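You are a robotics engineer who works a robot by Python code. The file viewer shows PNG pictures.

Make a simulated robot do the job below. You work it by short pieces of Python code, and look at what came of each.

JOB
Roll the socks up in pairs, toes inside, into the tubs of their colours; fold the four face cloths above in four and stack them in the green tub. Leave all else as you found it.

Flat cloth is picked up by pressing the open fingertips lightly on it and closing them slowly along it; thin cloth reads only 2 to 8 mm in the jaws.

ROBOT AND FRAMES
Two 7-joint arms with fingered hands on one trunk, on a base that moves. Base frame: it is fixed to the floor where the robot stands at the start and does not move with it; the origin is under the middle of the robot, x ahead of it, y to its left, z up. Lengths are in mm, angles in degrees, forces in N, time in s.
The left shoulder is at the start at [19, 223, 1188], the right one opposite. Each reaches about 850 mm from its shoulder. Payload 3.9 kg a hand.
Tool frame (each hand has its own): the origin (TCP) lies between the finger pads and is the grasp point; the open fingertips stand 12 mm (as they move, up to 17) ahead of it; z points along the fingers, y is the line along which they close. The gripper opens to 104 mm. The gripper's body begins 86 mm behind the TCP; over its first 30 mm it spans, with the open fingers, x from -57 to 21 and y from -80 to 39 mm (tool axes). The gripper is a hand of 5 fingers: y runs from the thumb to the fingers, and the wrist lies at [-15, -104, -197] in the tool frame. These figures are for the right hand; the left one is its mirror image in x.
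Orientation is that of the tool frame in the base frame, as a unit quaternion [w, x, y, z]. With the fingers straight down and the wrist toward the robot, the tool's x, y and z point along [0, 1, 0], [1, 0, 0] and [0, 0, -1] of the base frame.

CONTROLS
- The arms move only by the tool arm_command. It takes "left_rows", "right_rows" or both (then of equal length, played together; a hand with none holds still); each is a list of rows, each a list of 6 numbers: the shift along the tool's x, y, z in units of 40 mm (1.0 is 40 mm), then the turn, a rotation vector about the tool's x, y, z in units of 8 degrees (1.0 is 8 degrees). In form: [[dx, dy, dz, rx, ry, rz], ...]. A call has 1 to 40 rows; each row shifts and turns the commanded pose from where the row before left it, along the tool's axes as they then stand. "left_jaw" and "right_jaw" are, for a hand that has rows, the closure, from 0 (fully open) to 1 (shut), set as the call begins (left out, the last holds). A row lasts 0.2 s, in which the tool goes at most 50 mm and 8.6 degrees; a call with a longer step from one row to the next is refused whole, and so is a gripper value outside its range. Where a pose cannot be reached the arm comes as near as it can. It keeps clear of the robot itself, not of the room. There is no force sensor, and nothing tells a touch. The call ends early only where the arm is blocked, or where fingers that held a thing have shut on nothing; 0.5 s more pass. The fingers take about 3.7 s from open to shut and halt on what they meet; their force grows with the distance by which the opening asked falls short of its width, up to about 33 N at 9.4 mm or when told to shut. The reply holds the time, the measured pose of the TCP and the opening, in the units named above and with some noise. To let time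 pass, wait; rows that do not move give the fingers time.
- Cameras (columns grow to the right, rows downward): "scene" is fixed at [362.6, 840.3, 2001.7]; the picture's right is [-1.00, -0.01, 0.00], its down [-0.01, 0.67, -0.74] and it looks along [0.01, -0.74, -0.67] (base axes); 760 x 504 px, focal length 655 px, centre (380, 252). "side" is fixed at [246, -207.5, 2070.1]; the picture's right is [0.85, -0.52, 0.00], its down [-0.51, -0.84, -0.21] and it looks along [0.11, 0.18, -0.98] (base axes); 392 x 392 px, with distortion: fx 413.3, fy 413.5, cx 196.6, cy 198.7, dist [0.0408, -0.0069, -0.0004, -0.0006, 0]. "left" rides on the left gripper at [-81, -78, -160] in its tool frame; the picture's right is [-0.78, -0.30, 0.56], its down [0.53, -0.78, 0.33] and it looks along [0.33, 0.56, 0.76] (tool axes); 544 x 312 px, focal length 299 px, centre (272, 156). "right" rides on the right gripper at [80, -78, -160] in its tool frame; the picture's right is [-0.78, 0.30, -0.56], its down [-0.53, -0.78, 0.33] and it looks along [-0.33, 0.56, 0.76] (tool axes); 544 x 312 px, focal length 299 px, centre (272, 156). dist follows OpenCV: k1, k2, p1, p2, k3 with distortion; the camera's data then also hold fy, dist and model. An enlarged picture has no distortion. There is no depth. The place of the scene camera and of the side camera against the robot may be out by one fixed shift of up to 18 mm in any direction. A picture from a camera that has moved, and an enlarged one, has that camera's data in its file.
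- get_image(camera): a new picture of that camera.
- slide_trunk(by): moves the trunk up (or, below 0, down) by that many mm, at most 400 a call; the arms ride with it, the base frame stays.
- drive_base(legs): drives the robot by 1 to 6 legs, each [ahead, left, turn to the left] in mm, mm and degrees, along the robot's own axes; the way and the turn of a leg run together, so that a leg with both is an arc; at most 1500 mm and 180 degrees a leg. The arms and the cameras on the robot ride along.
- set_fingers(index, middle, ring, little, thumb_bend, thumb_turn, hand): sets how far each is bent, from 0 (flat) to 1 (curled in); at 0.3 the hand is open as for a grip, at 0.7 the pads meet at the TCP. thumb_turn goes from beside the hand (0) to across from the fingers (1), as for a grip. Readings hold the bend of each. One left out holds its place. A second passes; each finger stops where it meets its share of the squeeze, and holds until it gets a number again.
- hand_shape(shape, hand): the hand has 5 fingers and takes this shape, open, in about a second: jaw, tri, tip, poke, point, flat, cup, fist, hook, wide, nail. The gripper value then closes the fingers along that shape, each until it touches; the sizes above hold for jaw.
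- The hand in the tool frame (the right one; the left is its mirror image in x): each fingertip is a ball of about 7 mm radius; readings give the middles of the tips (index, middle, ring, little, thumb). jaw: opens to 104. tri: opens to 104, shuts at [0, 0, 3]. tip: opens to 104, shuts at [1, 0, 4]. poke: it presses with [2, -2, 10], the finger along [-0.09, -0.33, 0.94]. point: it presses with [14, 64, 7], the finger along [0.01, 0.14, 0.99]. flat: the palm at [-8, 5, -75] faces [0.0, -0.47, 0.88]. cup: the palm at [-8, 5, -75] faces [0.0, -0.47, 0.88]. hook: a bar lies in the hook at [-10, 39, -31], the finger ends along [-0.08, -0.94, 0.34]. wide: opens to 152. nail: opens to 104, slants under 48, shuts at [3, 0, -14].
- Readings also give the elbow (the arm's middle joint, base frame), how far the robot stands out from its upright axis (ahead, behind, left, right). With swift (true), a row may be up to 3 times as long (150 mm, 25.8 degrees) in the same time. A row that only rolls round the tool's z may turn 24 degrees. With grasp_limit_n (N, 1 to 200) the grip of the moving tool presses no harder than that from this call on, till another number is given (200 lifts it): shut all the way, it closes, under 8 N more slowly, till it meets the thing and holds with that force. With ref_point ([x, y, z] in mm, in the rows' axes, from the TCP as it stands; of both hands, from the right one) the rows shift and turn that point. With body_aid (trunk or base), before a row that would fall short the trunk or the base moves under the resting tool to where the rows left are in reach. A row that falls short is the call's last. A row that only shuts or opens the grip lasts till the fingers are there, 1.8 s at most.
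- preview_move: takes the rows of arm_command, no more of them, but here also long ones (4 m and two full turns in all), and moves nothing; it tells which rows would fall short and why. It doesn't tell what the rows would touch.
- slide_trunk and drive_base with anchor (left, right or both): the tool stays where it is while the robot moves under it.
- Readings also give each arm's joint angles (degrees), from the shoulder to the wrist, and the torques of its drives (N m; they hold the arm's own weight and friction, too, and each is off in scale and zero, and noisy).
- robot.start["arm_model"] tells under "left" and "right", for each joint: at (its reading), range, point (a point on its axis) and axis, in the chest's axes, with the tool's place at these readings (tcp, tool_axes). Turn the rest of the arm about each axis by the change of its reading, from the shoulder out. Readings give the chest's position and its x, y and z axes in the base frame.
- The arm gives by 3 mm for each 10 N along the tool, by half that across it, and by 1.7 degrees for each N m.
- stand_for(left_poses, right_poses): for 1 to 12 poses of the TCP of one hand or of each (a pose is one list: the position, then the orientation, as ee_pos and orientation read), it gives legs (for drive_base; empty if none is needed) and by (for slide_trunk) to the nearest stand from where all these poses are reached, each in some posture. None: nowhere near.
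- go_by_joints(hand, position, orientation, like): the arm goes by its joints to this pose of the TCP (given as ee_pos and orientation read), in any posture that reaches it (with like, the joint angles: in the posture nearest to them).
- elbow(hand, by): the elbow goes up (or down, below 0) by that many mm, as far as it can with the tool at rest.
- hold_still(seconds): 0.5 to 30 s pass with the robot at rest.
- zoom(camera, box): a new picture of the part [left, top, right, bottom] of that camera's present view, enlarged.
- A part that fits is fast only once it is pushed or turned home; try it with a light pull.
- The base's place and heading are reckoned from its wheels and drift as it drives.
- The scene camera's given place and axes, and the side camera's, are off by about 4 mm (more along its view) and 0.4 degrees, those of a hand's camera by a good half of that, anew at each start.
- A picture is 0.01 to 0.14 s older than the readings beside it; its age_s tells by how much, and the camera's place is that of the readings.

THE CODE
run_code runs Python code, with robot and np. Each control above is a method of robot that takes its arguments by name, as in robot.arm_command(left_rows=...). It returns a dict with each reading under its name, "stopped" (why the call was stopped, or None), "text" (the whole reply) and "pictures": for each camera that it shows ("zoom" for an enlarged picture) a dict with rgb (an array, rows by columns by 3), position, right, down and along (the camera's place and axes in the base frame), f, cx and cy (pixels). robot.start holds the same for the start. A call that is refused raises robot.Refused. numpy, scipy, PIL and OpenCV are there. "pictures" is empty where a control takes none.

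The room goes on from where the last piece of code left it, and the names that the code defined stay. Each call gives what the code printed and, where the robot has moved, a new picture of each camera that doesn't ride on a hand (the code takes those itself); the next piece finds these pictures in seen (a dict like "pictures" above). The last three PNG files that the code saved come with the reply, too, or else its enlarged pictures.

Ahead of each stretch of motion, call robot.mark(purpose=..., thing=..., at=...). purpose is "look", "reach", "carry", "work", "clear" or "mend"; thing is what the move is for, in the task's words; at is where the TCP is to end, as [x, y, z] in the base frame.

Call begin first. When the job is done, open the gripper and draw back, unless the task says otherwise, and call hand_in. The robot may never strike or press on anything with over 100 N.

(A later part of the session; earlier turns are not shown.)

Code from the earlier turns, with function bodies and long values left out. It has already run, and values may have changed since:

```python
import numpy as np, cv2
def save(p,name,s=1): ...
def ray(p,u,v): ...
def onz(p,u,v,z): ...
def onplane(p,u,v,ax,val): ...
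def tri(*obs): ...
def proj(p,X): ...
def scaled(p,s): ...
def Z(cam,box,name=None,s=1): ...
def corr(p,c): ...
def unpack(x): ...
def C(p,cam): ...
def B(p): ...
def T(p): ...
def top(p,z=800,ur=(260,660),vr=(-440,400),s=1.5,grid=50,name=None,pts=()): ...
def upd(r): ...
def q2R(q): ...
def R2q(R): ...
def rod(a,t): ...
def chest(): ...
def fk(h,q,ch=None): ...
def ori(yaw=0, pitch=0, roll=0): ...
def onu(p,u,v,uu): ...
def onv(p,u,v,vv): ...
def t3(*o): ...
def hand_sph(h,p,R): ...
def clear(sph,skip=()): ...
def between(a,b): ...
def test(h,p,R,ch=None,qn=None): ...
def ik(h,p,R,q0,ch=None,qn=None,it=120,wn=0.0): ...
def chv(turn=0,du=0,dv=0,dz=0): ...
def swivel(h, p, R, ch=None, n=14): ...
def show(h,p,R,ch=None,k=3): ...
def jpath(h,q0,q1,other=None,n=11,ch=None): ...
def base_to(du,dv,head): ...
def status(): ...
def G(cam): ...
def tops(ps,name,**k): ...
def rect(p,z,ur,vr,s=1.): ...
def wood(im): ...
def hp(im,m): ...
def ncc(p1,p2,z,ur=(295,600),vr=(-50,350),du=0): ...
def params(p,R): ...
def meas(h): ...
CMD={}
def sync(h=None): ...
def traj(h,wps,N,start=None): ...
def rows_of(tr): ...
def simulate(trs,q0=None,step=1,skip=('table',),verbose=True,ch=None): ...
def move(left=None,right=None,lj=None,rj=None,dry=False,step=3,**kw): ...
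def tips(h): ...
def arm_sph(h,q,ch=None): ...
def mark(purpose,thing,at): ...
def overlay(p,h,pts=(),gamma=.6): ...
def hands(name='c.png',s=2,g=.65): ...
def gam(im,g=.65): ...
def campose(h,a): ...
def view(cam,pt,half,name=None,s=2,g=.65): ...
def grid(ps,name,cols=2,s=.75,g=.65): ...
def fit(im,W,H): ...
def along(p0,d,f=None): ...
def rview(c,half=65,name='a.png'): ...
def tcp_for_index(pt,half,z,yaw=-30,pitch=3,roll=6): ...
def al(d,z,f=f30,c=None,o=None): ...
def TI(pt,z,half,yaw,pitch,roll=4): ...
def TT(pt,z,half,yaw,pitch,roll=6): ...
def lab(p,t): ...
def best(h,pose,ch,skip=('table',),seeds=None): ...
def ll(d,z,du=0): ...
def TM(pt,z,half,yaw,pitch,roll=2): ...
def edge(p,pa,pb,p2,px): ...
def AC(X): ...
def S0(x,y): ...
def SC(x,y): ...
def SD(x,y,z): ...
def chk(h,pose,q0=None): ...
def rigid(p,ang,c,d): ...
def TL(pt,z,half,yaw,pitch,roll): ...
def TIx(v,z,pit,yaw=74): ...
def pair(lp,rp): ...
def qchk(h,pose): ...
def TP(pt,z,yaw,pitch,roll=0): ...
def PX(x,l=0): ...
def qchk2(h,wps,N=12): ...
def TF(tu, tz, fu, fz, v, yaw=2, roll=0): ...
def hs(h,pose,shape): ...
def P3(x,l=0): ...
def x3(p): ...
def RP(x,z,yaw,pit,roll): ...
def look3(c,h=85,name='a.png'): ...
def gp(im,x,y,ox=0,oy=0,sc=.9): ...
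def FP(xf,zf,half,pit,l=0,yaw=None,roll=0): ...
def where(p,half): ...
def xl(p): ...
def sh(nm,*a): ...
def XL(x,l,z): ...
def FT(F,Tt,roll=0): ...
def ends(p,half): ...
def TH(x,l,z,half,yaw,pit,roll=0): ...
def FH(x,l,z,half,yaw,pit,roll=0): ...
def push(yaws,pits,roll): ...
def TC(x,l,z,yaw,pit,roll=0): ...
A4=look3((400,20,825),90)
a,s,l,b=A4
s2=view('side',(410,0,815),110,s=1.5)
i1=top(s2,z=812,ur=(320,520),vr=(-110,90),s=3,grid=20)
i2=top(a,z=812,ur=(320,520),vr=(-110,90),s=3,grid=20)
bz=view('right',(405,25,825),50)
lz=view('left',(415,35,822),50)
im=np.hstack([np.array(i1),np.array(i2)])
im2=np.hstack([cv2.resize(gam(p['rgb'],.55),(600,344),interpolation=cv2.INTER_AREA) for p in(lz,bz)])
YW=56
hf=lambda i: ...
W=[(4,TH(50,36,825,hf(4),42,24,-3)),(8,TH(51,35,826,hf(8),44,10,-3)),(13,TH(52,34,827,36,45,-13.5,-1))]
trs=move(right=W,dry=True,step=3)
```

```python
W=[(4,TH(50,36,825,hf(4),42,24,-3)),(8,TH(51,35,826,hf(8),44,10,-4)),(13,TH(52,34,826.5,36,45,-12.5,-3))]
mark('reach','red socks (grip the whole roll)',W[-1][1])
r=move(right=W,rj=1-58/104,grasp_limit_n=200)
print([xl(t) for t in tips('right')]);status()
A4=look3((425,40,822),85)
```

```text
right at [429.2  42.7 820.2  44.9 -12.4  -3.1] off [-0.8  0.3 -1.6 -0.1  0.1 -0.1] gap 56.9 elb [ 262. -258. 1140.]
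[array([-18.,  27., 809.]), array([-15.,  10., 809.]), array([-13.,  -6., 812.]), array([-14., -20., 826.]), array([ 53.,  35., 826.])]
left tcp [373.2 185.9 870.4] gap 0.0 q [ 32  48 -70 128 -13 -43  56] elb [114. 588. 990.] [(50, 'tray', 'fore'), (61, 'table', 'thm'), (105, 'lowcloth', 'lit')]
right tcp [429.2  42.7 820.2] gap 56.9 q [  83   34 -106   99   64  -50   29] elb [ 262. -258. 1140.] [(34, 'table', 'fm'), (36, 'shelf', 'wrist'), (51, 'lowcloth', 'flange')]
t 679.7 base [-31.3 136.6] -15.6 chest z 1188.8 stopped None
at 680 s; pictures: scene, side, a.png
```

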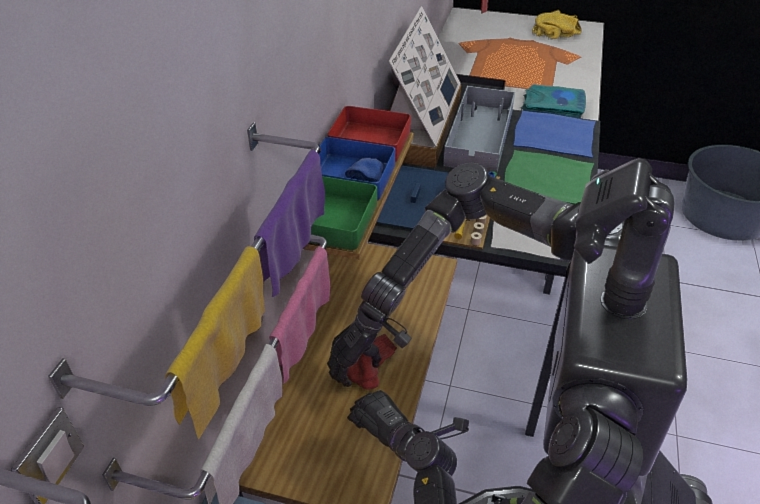

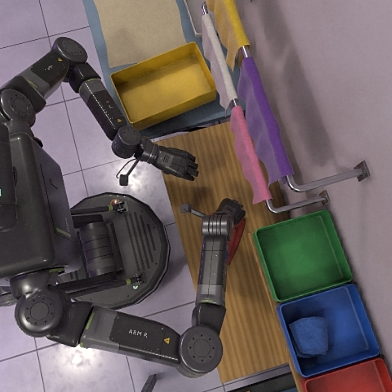

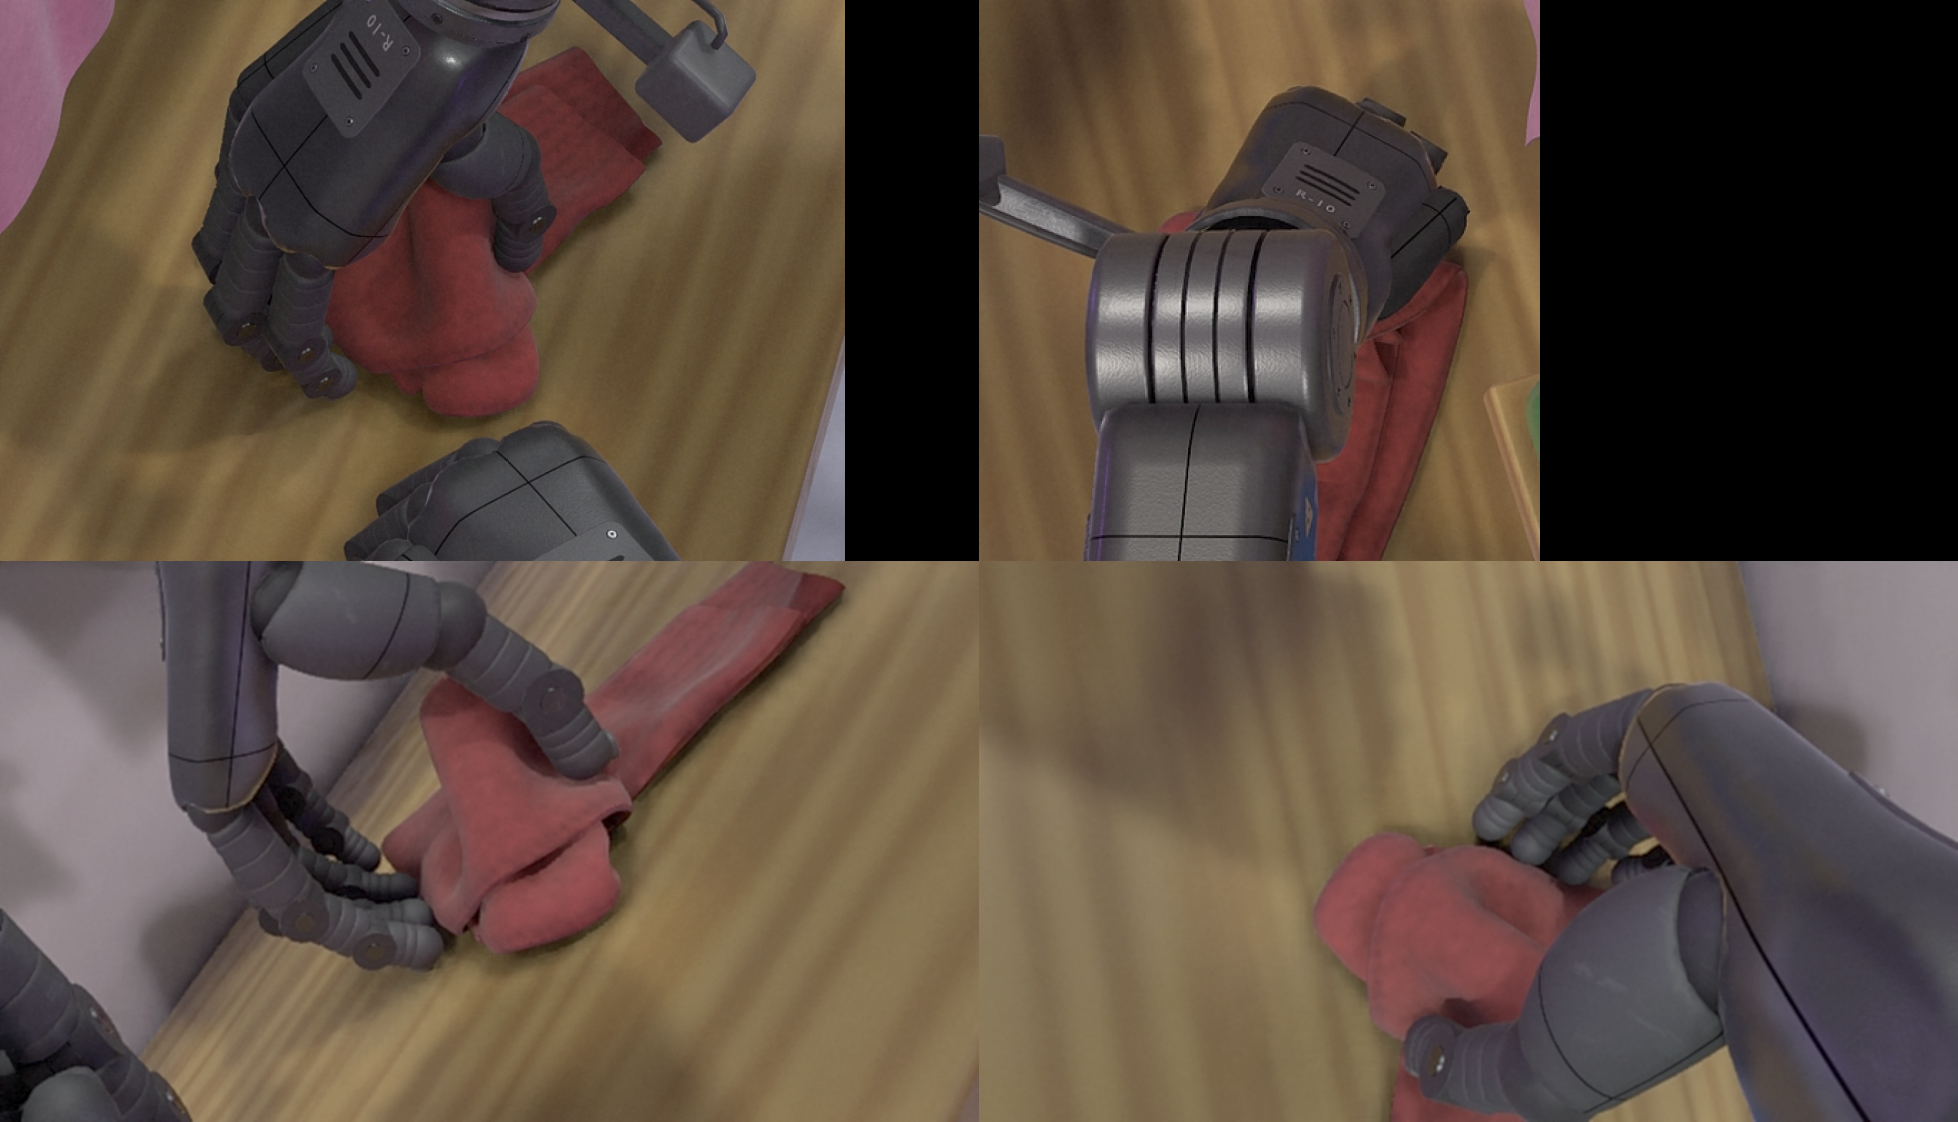

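```python
a,s,l,b=A4
sh('ridge near',gp(a,455,340),gp(l,478,893,0,562),gp(b,1385,880,979,562))
sh('lip near',gp(a,533,305),gp(l,630,808,0,562),gp(b,1378,1022,979,562))
sh('fold near',gp(a,365,372),gp(l,458,932,0,562))
sh('ridge far',gp(a,418,195),gp(l,425,700,0,562))
print('far corner',xl(T(onz(*gp(s,1462,266,979),812))),'toe',xl(T(onz(*gp(s,1398,345,979),812))))
print('cuffs',xl(T(onz(*gp(a,660,145),808))),xl(T(onz(*gp(a,580,48),806))),xl(T(onz(*gp(a,645,168),810))))
hf=lambda i:max(22,35.5-max(0,i-.4)*2.8)
W=[(3,TH(48,30,851,hf(3),47,-12,-6)),(5,TH(33,20,857,hf(5),49,-12,-8)),(9,TH(28,18,824,22,50,-16,-8))]
trs=move(right=W,dry=True,step=1)
for i,p in enumerate(trs['right']): print(i,ends(p,hf(i)))
```

```text
ridge near [406.  64. 826.] [ 12.  59. 826.] [2.6, 3.3, 5.2]
lip near [393.  23. 808.] [ 54.  47. 808.] [4.7, 2.1, 2.8]
fold near [438.  64. 806.] [ -6.  33. 806.] [3.5, 3.5]
ridge far [426.  29. 864.] [ 30.  23. 864.] [6.3, 6.3]
far corner [ -8. -36. 812.] toe [ 27. -22. 812.]
cuffs [129.  27. 808.] [138. -26. 806.] [117.  33. 810.]
max step 11.9 1.8
 0 r [  83   35 -106   99   64  -50   28] e0 [(34, 'shelf', 'wrist'), (49, 'lowcloth', 'flange')] | (85, 'fm', 'kn')
 1 r [  84   35 -106  100   64  -50   28] e0 [(32, 'shelf', 'wrist'), (48, 'tubs', 'fore')] | (83, 'fm', 'kn')
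 2 r [  85   36 -106  102   64  -51   28] e0 [(31, 'shelf', 'wrist'), (45, 'tubs', 'wrist')] | (79, 'fm', 'kn')
 3 r [  86   36 -106  103   64  -52   28] e0 [(32, 'shelf', 'wrist'), (44, 'lowcloth', 'heel')] | (77, 'fm', 'kn')
 4 r [  87   35 -106  102   64  -52   26] e0 [(31, 'shelf', 'wrist'), (39, 'lowcloth', 'heel')] | (76, 'fm', 'kn')
 5 r [  87   34 -106  101   65  -52   24] e0 [(29, 'shelf', 'wrist'), (33, 'lowcloth', 'heel')] | (77, 'fm', 'kn')
 6 r [  87   34 -106  100   65  -52   23] e0 [(28, 'shelf', 'wrist'), (32, 'lowcloth', 'heel')] | (78, 'fm', 'kn')
 7 r [  86   32 -107   98   66  -52   22] e0 [(27, 'shelf', 'fore'), (36, 'lowcloth', 'heel')] | (80, 'fm', 'kn')
 8 r [  85   31 -107   96   66  -52   21] e0 [(26, 'shelf', 'fore'), (35, 'lowcloth', 'flange')] | (80, 'fm', 'palm')
 9 r [  85   30 -107   95   66  -52   21] e0 [(26, 'shelf', 'fore'), (36, 'lowcloth', 'flange')] | (76, 'kn', 'cam')
every row is in reach
right fingertips at the last pose, as now bent (base frame): [[464.0, -50.0, 805.0], [474.0, -64.0, 807.0], [486.0, -76.0, 812.0], [497.0, -83.0, 826.0], [410.0, -95.0, 827.0]]
0 [array([-17.,  21., 811.]), array([ 52.,  34., 826.])]
1 [array([-14.,  21., 817.]), array([ 51.,  33., 832.])]
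2 [array([-10.,  21., 829.]), array([ 50.,  31., 843.])]
3 [array([ -7.,  21., 839.]), array([ 48.,  30., 851.])]
4 [array([ -8.,  18., 845.]), array([ 41.,  25., 855.])]
5 [array([-11.,  15., 847.]), array([ 33.,  20., 857.])]
6 [array([-12.,  14., 842.]), array([ 31.,  19., 852.])]
7 [array([-13.,  14., 830.]), array([ 29.,  18., 840.])]
8 [array([-14.,  14., 817.]), array([ 28.,  18., 829.])]
9 [array([-14.,  14., 812.]), array([ 28.,  18., 824.])]
at 680 s; pictures: scene, side
```

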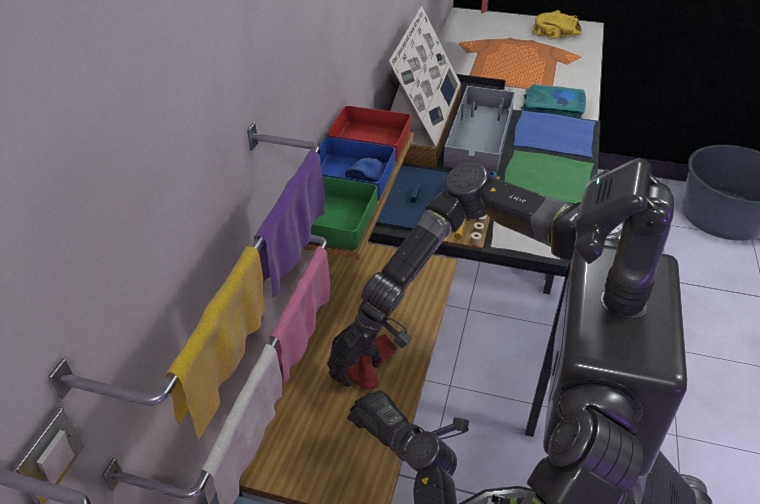

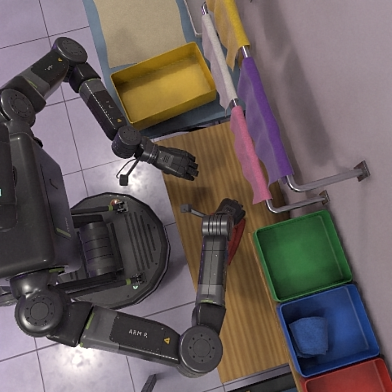

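```python
hf=lambda i:max(24.5,35.5-max(0,i-.4)*2.8)
W=[(3,TH(44,30,856,hf(3),47,-12,-6)),(6,TH(28,20,862,24.5,49,-13,-8))]
mark('reach','red socks (back fold)',TH(28,18,824,24.5,50,-15,-8))
r=move(right=W,rj=1-35/104,grasp_limit_n=200)
print([xl(t) for t in tips('right')]);status()
A4=look3((428,38,828),80)
```

```text
right at [445.2  47.7 857.5  48.8 -12.9  -7.9] off [-0.4 -0.2 -2.1 -0.2  0.1  0.1] gap 21.6 elb [ 271. -248. 1165.]
[array([-13.,  21., 849.]), array([-12.,   4., 852.]), array([ -5., -11., 857.]), array([-10., -25., 872.]), array([ 20.,  18., 859.])]
left tcp [373.3 185.9 870.2] gap 0.0 q [ 32  48 -70 128 -13 -43  56] elb [114. 588. 991.] [(50, 'tray', 'fore'), (61, 'table', 'thm'), (105, 'lowcloth', 'lit')]
right tcp [445.2  47.7 857.5] gap 21.6 q [  88   33 -106  100   66  -53   24] elb [ 271. -248. 1165.] [(27, 'lowcloth', 'heel'), (29, 'shelf', 'fore'), (35, 'tubs', 'fore')]
t 681.4 base [-31.3 136.6] -15.6 chest z 1189.1 stopped None
at 682 s; pictures: scene, side, a.png
```

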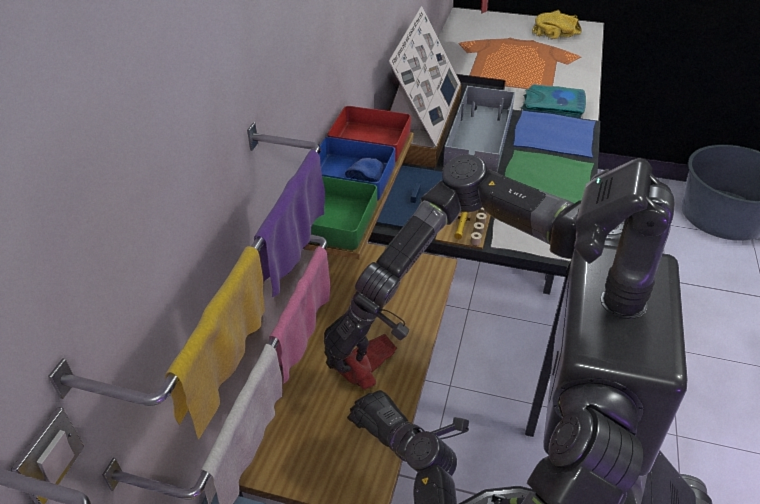

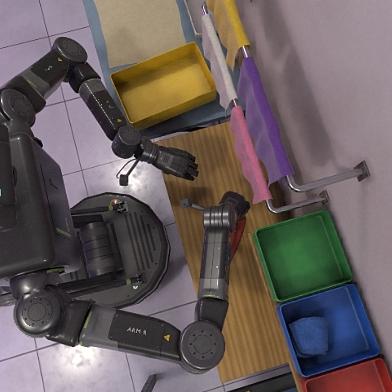

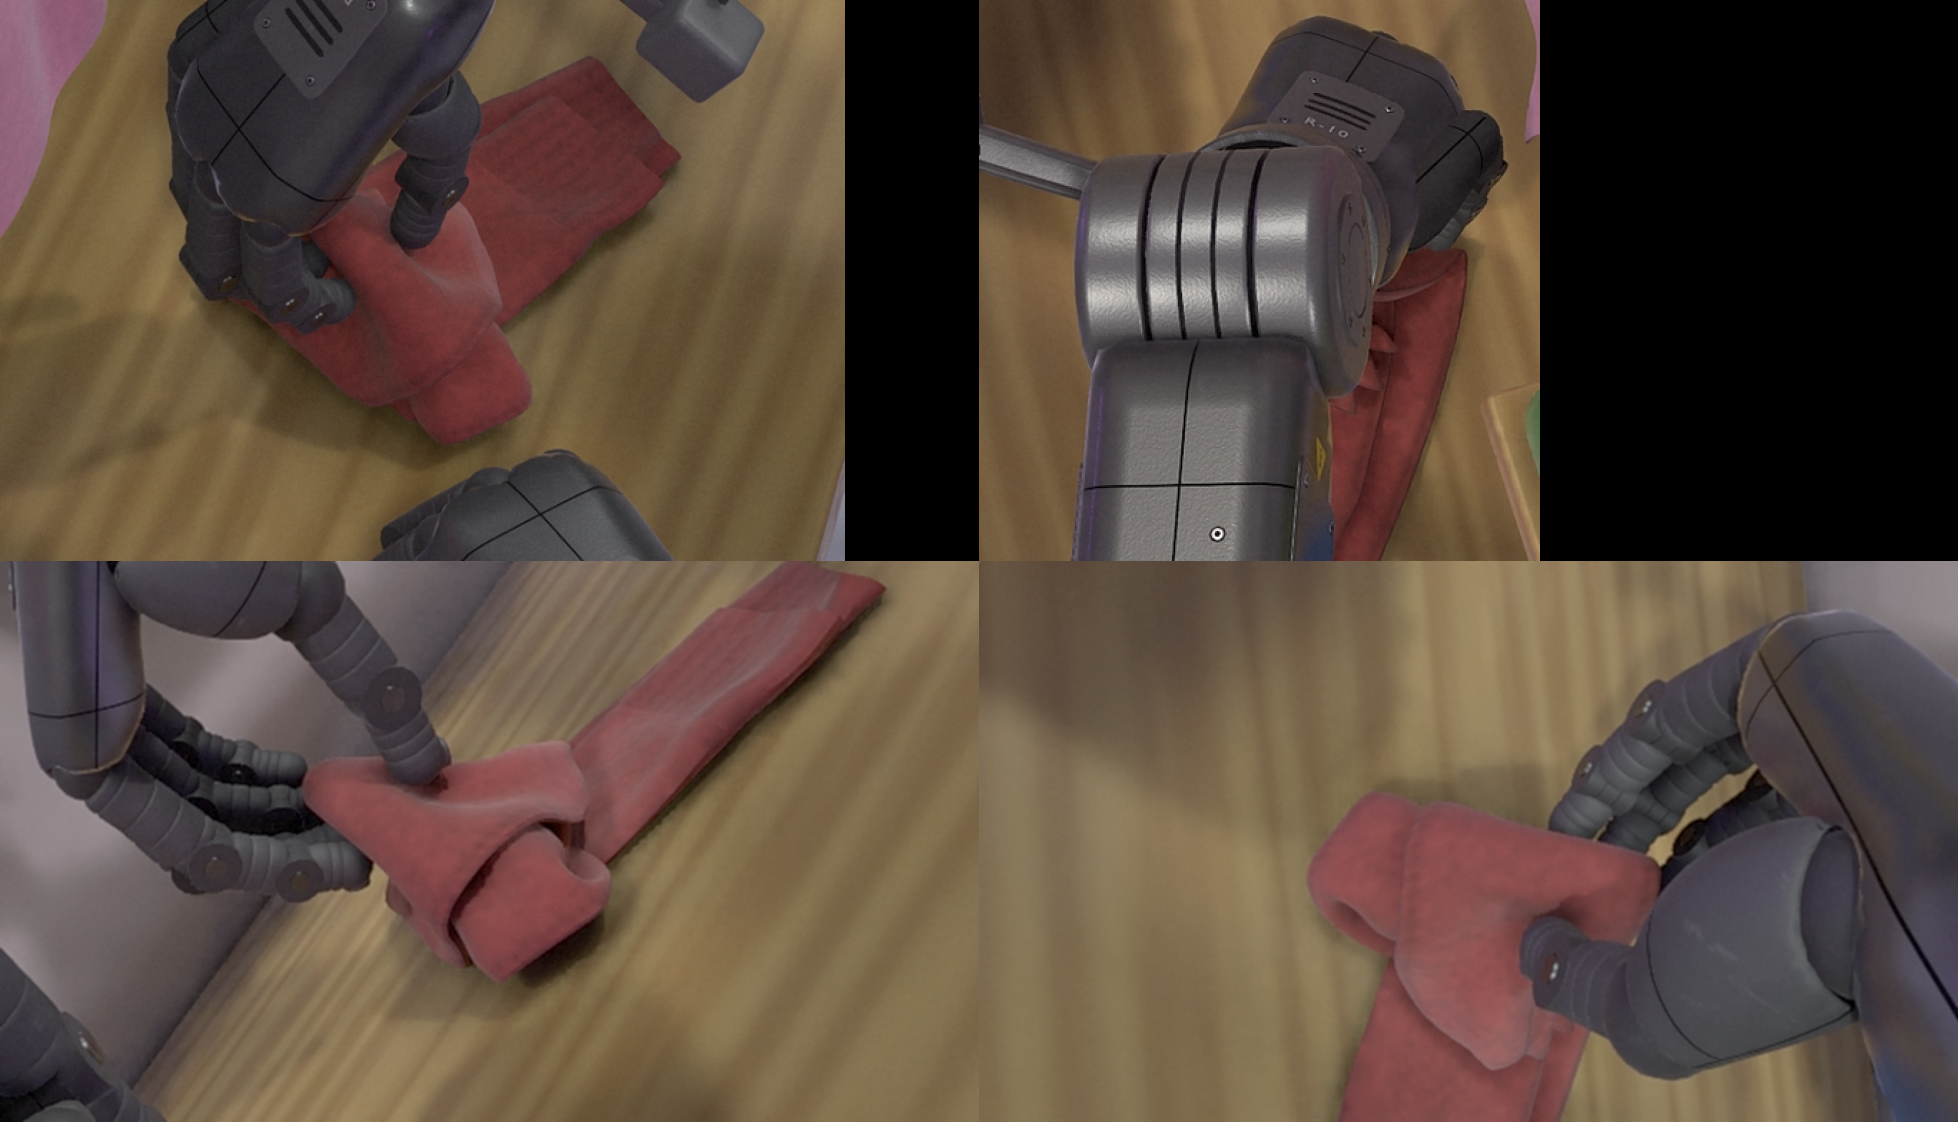

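```python
a,s,l,b=A4
for nm,(x,y) in dict(c1=(1395,345),c2=(1385,388),c3=(1350,408),far=(1465,252)).items(): print(nm,xl(T(onz(*gp(s,x,y,979),812))))
sh('lip far',gp(a,462,205),gp(l,568,742,0,562),gp(b,1500,1067,979,562))
sh('lip near',gp(a,500,308),gp(l,585,815,0,562),gp(b,1397,975,979,562))
sh('ridge far',gp(a,345,200),gp(b,1655,868,979,562))
sz=view('side',XL(40,0,815),50,s=1.3);bz=view('right',XL(45,10,835),50)
grid([sz,bz],'a.png',cols=1,s=1,g=.55)
for yaw in(45,52):
  for pit in(-12,-4):
    for roll in(-4,-10):
      for x,half in((72,47),(14,13)):
        p=TH(x,6,819,half,yaw,pit,roll);q,sp=qchk2('right',[(6,p)],6);print(yaw,pit,roll,x,np.round(p[:3]),ends(p,half)[0],clear(sp,('table',))[:2])
```

```text
c1 [ 24. -23. 812.]
c2 [ 39. -24. 812.]
c3 [ 49. -14. 812.]
far [-14. -36. 812.]
lip far [430.  -5. 824.] [ 56.   1. 824.] [4.1, 1.9, 3.5]
lip near [406.  28. 820.] [ 42.  39. 820.] [4.2, 2.9, 2.1]
ridge far [449.  54. 886.] [ -4.  18. 886.] [1.6, 1.6]
45 -12 -4 72 [450.  18. 812.] [-18. -12. 799.] [(20, 'shelf', 'wrist'), (39, 'tubs', 'wrist')]
45 -12 -4 14 [459.  42. 819.] [-11.   1. 813.] [(17, 'shelf', 'fore'), (27, 'lowcloth', 'flange')]
45 -12 -10 72 [449.  18. 812.] [-18. -12. 799.] [(35, 'shelf', 'wrist'), (49, 'lowcloth', 'flange')]
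45 -12 -10 14 [458.  43. 819.] [-11.   1. 813.] [(31, 'shelf', 'fore'), (38, 'lowcloth', 'flange')]
45 -4 -4 72 [450.  18. 819.] [-20. -12. 812.] [(34, 'shelf', 'wrist'), (52, 'tubs', 'wrist')]
45 -4 -4 14 [458.  42. 821.] [-11.   1. 817.] [(30, 'shelf', 'wrist'), (45, 'lowcloth', 'flange')]
45 -4 -10 72 [450.  18. 819.] [-20. -12. 812.] [(48, 'shelf', 'wrist'), (63, 'lowcloth', 'heel')]
45 -4 -10 14 [458.  42. 821.] [-11.   1. 817.] [(46, 'shelf', 'wrist'), (54, 'lowcloth', 'flange')]
52 -12 -4 72 [445.  22. 812.] [-20.  -0. 799.] [(18, 'shelf', 'wrist'), (38, 'tubs', 'wrist')]
52 -12 -4 14 [457.  43. 819.] [-11.   4. 813.] [(13, 'shelf', 'fore'), (25, 'lowcloth', 'flange')]
52 -12 -10 72 [445.  22. 812.] [-20.  -0. 799.] [(34, 'shelf', 'wrist'), (51, 'lowcloth', 'flange')]
52 -12 -10 14 [457.  44. 819.] [-11.   4. 813.] [(27, 'shelf', 'fore'), (37, 'lowcloth', 'flange')]
52 -4 -4 72 [446.  22. 819.] [-22.  -1. 812.] [(31, 'shelf', 'wrist'), (49, 'tubs', 'wrist')]
52 -4 -4 14 [457.  43. 821.] [-12.   4. 817.] [(23, 'shelf', 'wrist'), (41, 'lowcloth', 'flange')]
52 -4 -10 72 [445.  22. 819.] [-22.  -1. 812.] [(45, 'shelf', 'wrist'), (62, 'tubs', 'wrist')]
52 -4 -10 14 [457.  43. 821.] [-12.   4. 817.] [(39, 'shelf', 'wrist'), (52, 'lowcloth', 'flange')]
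at 682 s; pictures: a.png
```

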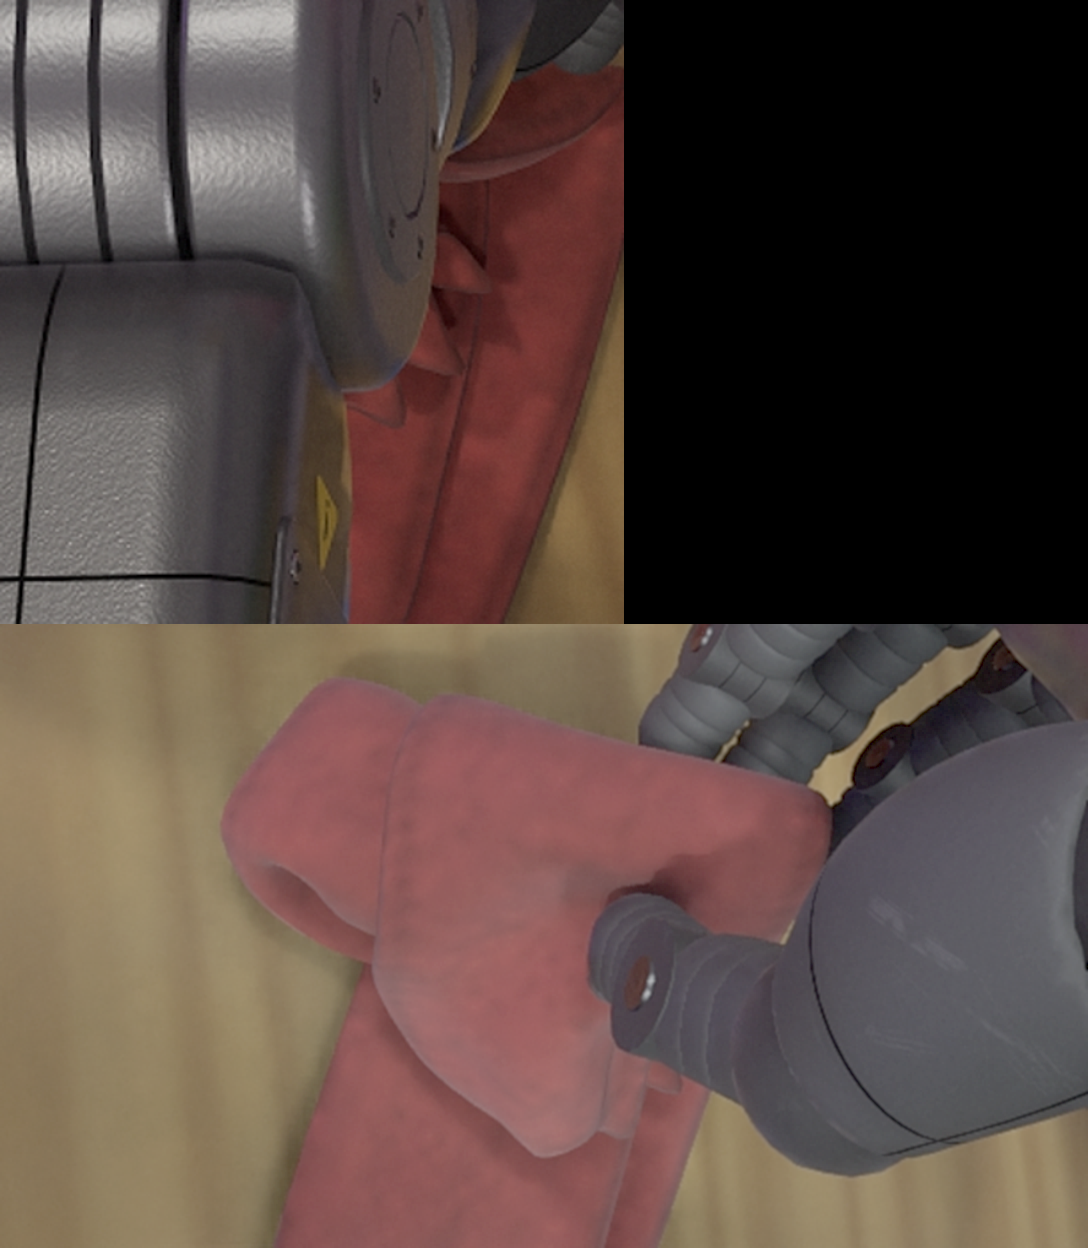

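```python
hf=lambda i:min(32,17.8+max(0,i-.4)*2.8)
print(ends(CMD['right'],17.8))
W=[(4,FH(5,20,850,hf(4),37,-3,-4)),(8,FH(22,26,844,32,21,6,0)),(11,FH(17,29,823,32,14,-3,2))]
trs=move(right=W,dry=True,step=2)
for i,p in enumerate(trs['right']): print(i,ends(p,hf(i)),between(hs('left',CMD['left'],'poke'),hs('right',p,'shut')))
```

```text
[array([-13.,  15., 852.]), array([ 22.,  19., 860.])]
max step 10.0 5.4
 0 r [  88   33 -106  100   67  -53   24] e0 [(26, 'lowcloth', 'heel'), (29, 'shelf', 'fore')] | (75, 'fm', 'kn')
 2 r [  87   37 -105  104   61  -51   32] e0 [(33, 'shelf', 'wrist'), (40, 'lowcloth', 'heel')] | (79, 'fm', 'kn')
 4 r [  83   43 -104  112   48  -50   47] e0 [(59, 'shelf', 'wrist'), (62, 'lowcloth', 'palm')] | (87, 'fm', 'kn')
 6 r [  77   47 -101  118   33  -53   62] e0 [(89, 'lowcloth', 'palm'), (91, 'shelf', 'flange')] | (92, 'fm', 'kn')
 8 r [ 72  48 -99 121  23 -58  74] e0 [(106, 'lowcloth', 'kn'), (112, 'shelf', 'heel')] | (97, 'fm', 'kn')
10 r [ 72  43 -98 117  31 -63  75] e0 [(107, 'lowcloth', 'heel'), (108, 'shelf', 'wrist')] | (87, 'kn', 'cam')
11 r [ 73  42 -98 116  35 -63  75] e0 [(102, 'shelf', 'wrist'), (104, 'lowcloth', 'heel')] | (80, 'kn', 'cam')
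every row is in reach
right fingertips at the last pose, as now bent (base frame): [[410.0, -65.0, 822.0], [409.0, -82.0, 821.0], [403.0, -98.0, 824.0], [406.0, -114.0, 836.0], [375.0, -70.0, 825.0]]
0 [array([-13.,  15., 852.]), array([ 22.,  19., 860.])] (92, 'pip', 'kn')
1 [array([-11.,  16., 852.]), array([ 26.,  21., 860.])] (93, 'pip', 'kn')
2 [array([ -6.,  17., 851.]), array([ 37.,  26., 858.])] (96, 'pip', 'kn')
3 [array([  0.,  19., 851.]), array([ 48.,  32., 856.])] (99, 'pip', 'kn')
4 [array([  5.,  20., 850.]), array([ 58.,  38., 853.])] (102, 'pip', 'kn')
5 [array([  8.,  22., 849.]), array([ 65.,  45., 850.])] (104, 'pip', 'kn')
6 [array([ 14.,  24., 849.]), array([ 71.,  53., 846.])] (106, 'pip', 'kn')
7 [array([ 19.,  26., 847.]), array([ 73.,  59., 841.])] (108, 'pip', 'kn')
8 [array([ 22.,  26., 844.]), array([ 74.,  63., 837.])] (110, 'pip', 'kn')
9 [array([ 21.,  26., 837.]), array([ 71.,  66., 833.])] (99, 'kn', 'cam')
10 [array([ 18.,  28., 828.]), array([ 67.,  70., 828.])] (85, 'kn', 'cam')
11 [array([ 17.,  29., 823.]), array([ 64.,  72., 826.])] (78, 'kn', 'cam')
at 682 s; pictures: scene, side
```

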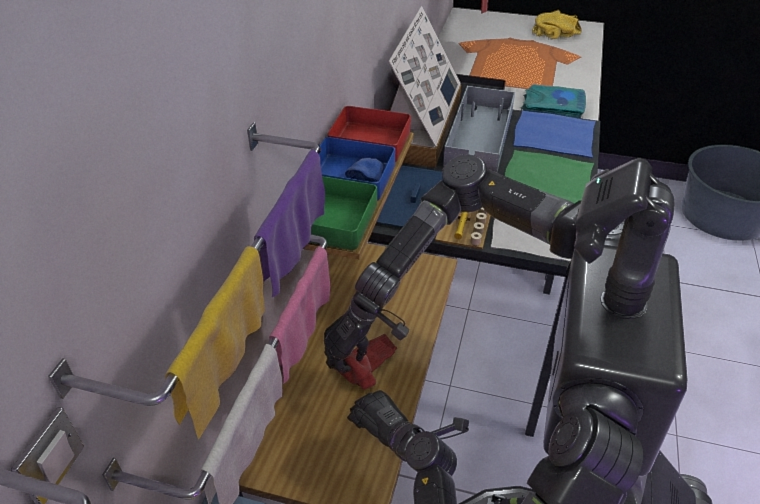

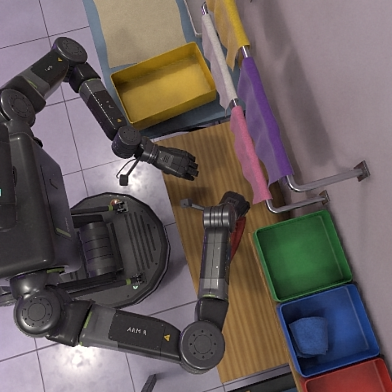

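```python
a,s,l,b=A4
sh('crest far',gp(l,306,778,0,562),gp(b,1652,866,979,562))
sh('crest A edge',gp(l,450,915,0,562),gp(b,1428,803,979,562))
sh('crest B end',gp(l,500,978,0,562),gp(b,1375,795,979,562),gp(a,445,442))
sh('B front',gp(l,607,880,0,562),gp(b,1310,880,979,562),gp(a,528,400))
sh('A fold near',gp(l,465,965,0,562),gp(a,378,405))
lz=view('left',XL(10,40,840),55);az=view('scene',XL(10,30,835),60,s=1)
grid([lz,az],'a.png',cols=1,s=1,g=.55)
```

```text
crest far [457.  50. 876.] [ -5.   9. 876.] [1.6, 1.6]
crest A edge [416.  72. 834.] [  0.  55. 834.] [2.0, 2.0]
crest B end [410.  78. 812.] [ -2.  64. 812.] [2.7, 1.4, 3.7]
B front [387.  57. 816.] [ 29.  71. 816.] [6.5, 2.2, 5.5]
A fold near [434.  70. 809.] [ -8.  39. 809.] [2.6, 2.6]
at 682 s; pictures: a.png
```

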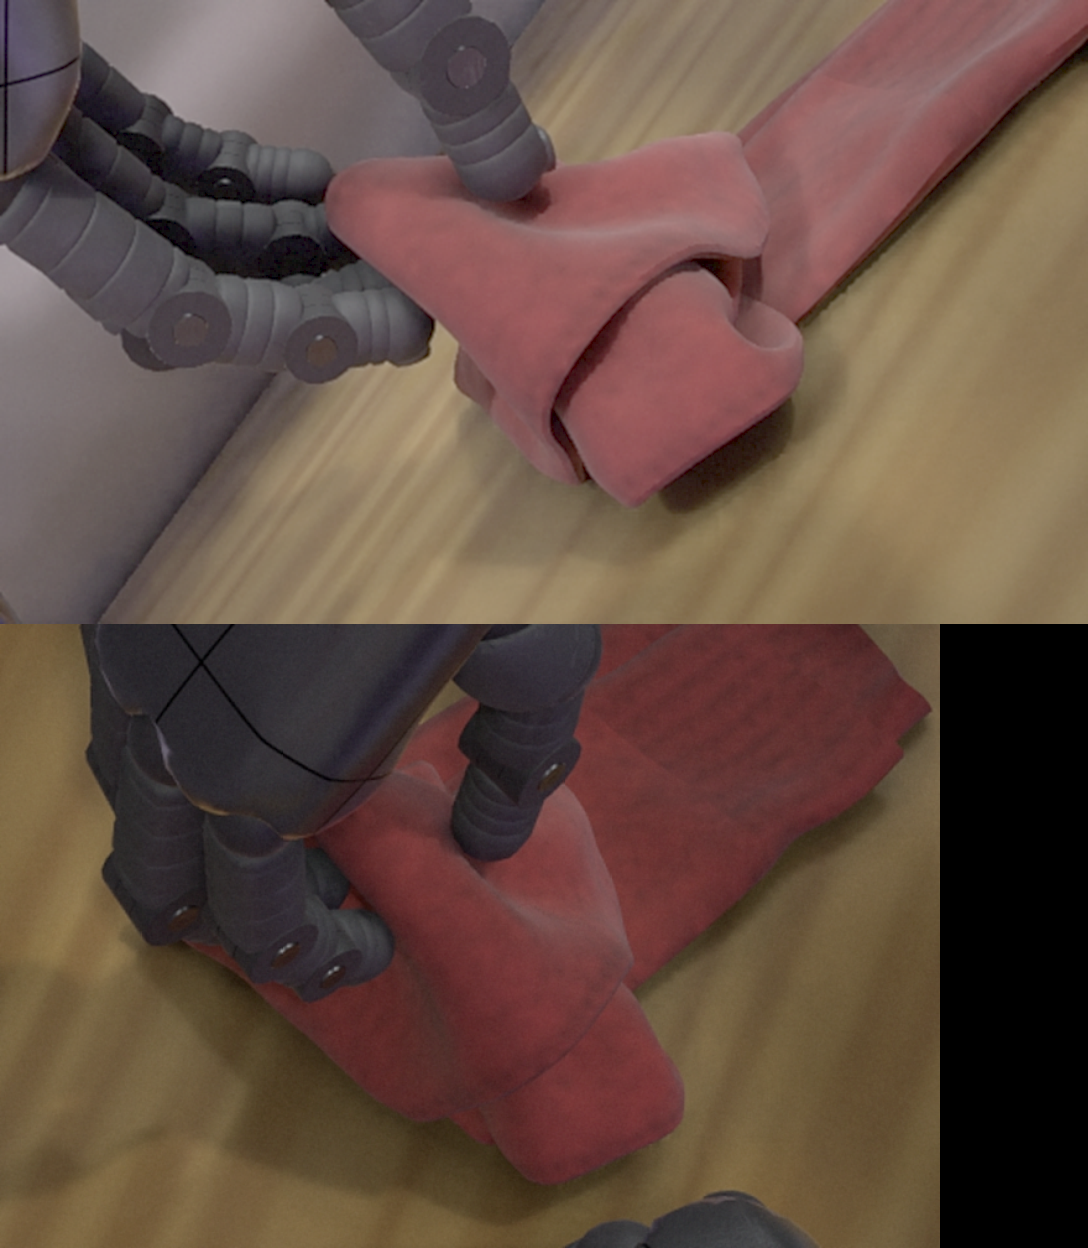

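```python
W=[(4,FH(5,20,850,hf(4),37,-3,-4)),(8,FH(26,28,845,32,21,6,0)),(11,FH(24,31,824,32,14,-3,2))]
mark('mend','red socks (re-lay the foot)',W[-1][1])
r=move(right=W,rj=1-50/104,grasp_limit_n=200)
print([xl(t) for t in tips('right')])
A4=look3((415,30,825),85)
```

```text
right at [391.5  31.1 827.9  13.8  -2.6   2.2] off [-0.6  0.5 -1.1 -0.2  0.4  0.2] gap 48.7 elb [ 222. -298. 1098.]
[array([ 21.,  36., 823.]), array([ 32.,  23., 823.]), array([ 43.,  11., 826.]), array([ 51.,  -1., 836.]), array([ 72.,  75., 827.])]
at 684 s; pictures: scene, side, a.png
```

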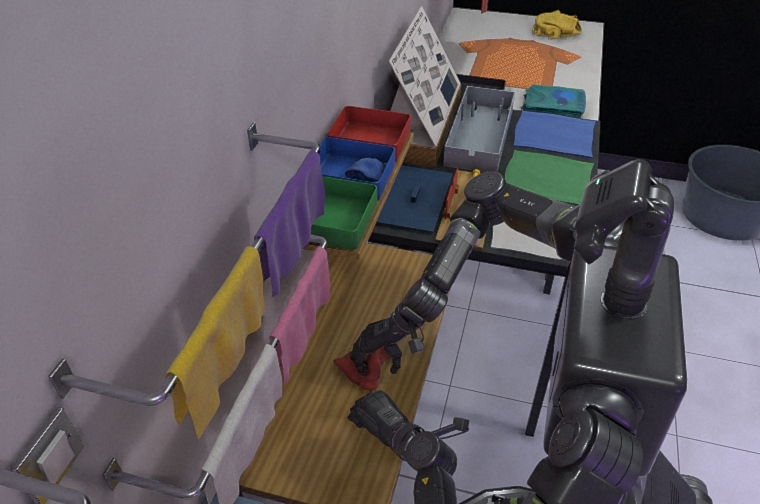

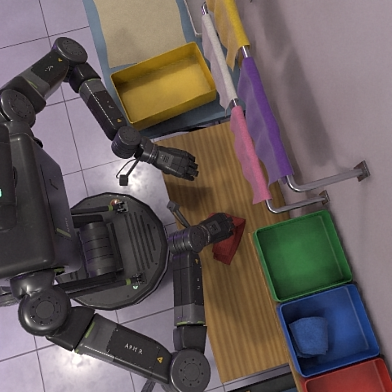

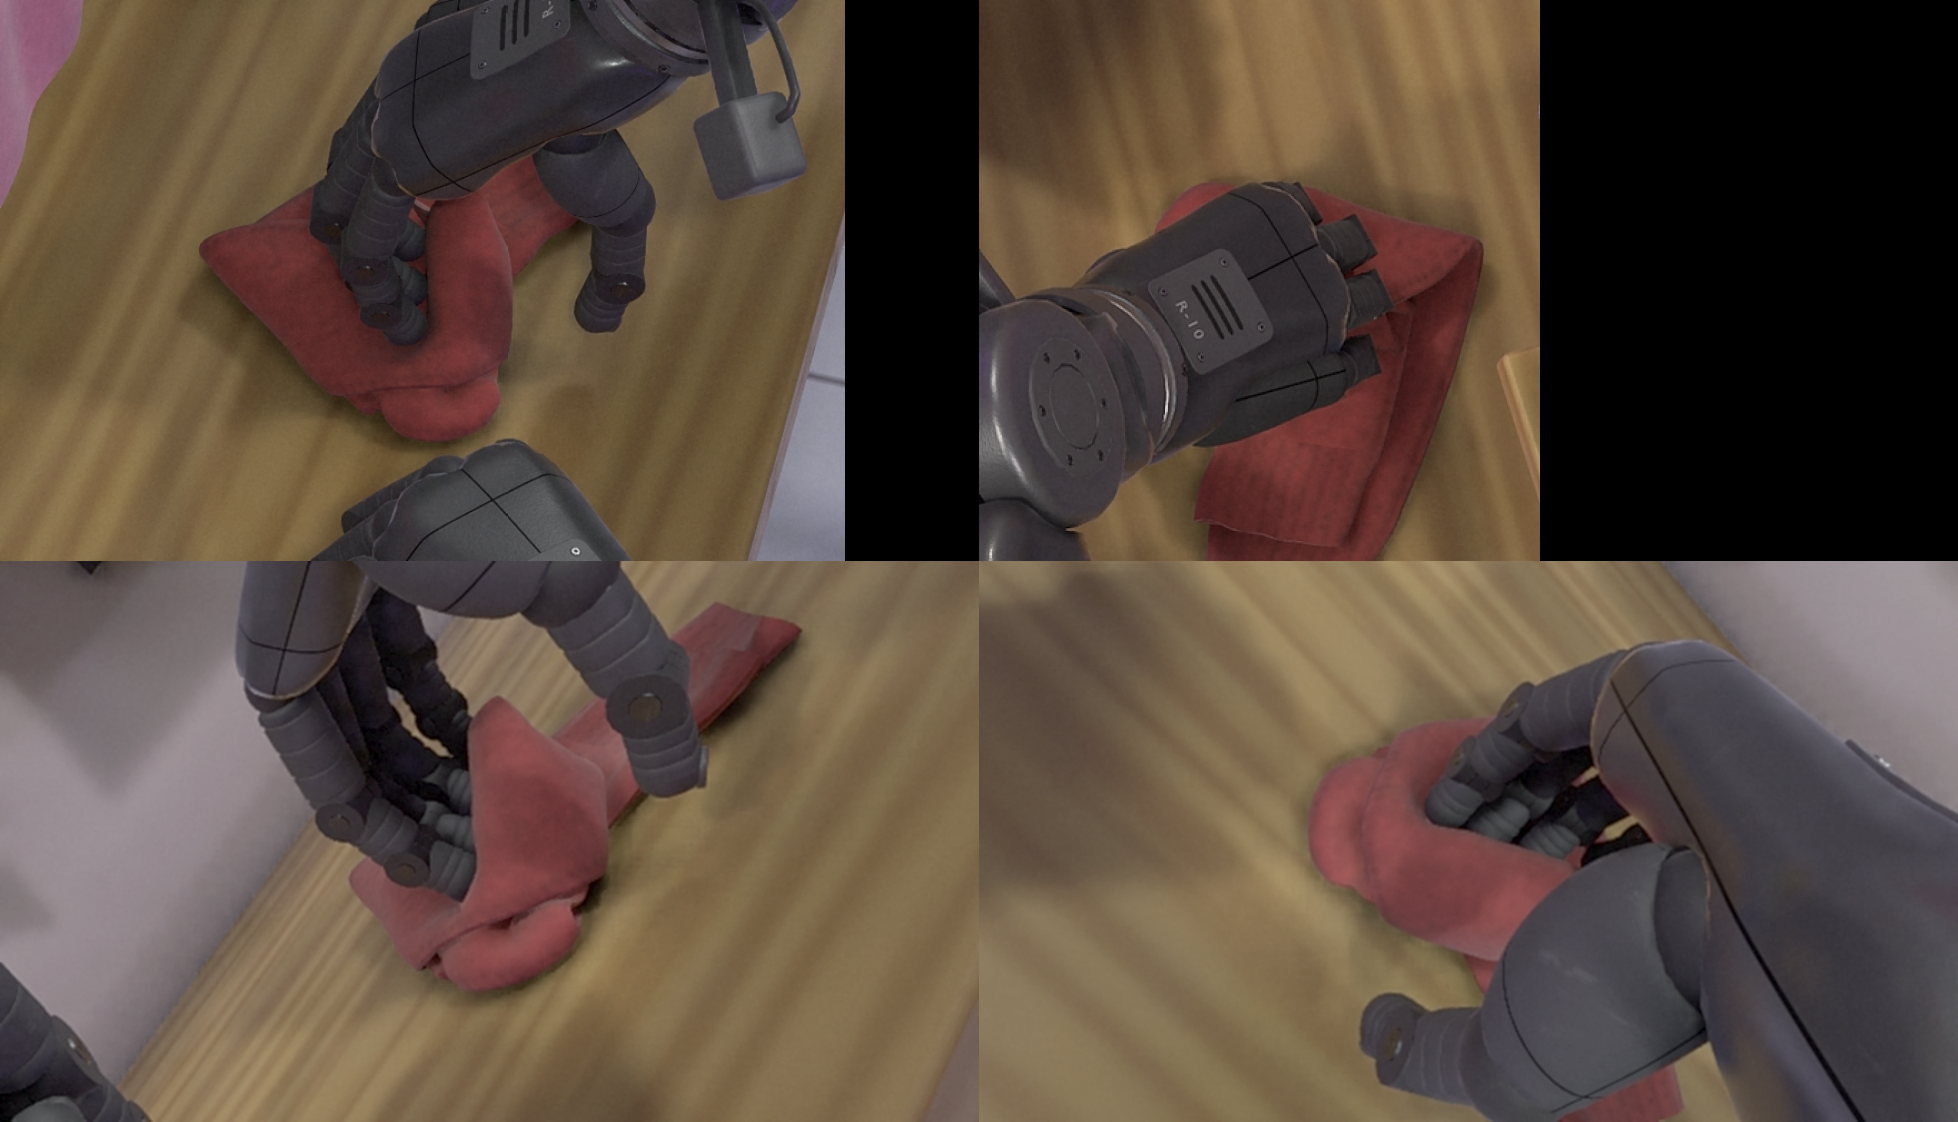

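```python
hf=lambda i:max(11.5,31.5-max(0,i-.4)*1.9)
W=[(3,FH(24,31,821,hf(3),14,7,2)),(8,FH(25,32,820,hf(8),14,10,2)),(12,FH(27,34,820,11.5,14,12,2))]
tr=traj('right',W,12)
for i in(2,4,6,8,10,12): print(i,ends(tr[i],hf(i)))
mark('mend','red socks (pinch the foot)',W[-1][1])
r=move(right=W,rj=1,grasp_limit_n=5)
print([xl(t) for t in tips('right')])
A4=look3((410,30,825),80)
```

```text
2 [array([ 24.,  31., 822.]), array([ 66.,  69., 818.])]
4 [array([ 24.,  31., 821.]), array([ 60.,  64., 814.])]
6 [array([ 24.,  31., 820.]), array([ 55.,  59., 814.])]
8 [array([ 25.,  32., 820.]), array([ 50.,  54., 814.])]
10 [array([ 26.,  33., 820.]), array([ 46.,  51., 815.])]
12 [array([ 27.,  34., 820.]), array([ 44.,  49., 815.])]
right at [405.8  34.5 820.1  13.9  12.2   2.1] off [-1.4 -0.1 -0.7 -0.1  0.2  0.1] gap 0.0 elb [ 201. -306. 1068.]
[array([ 29.,  46., 817.]), array([ 41.,  31., 815.]), array([ 56.,  22., 819.]), array([ 65.,  12., 831.]), array([ 49.,  54., 813.])]
at 687 s; pictures: scene, side, a.png
```

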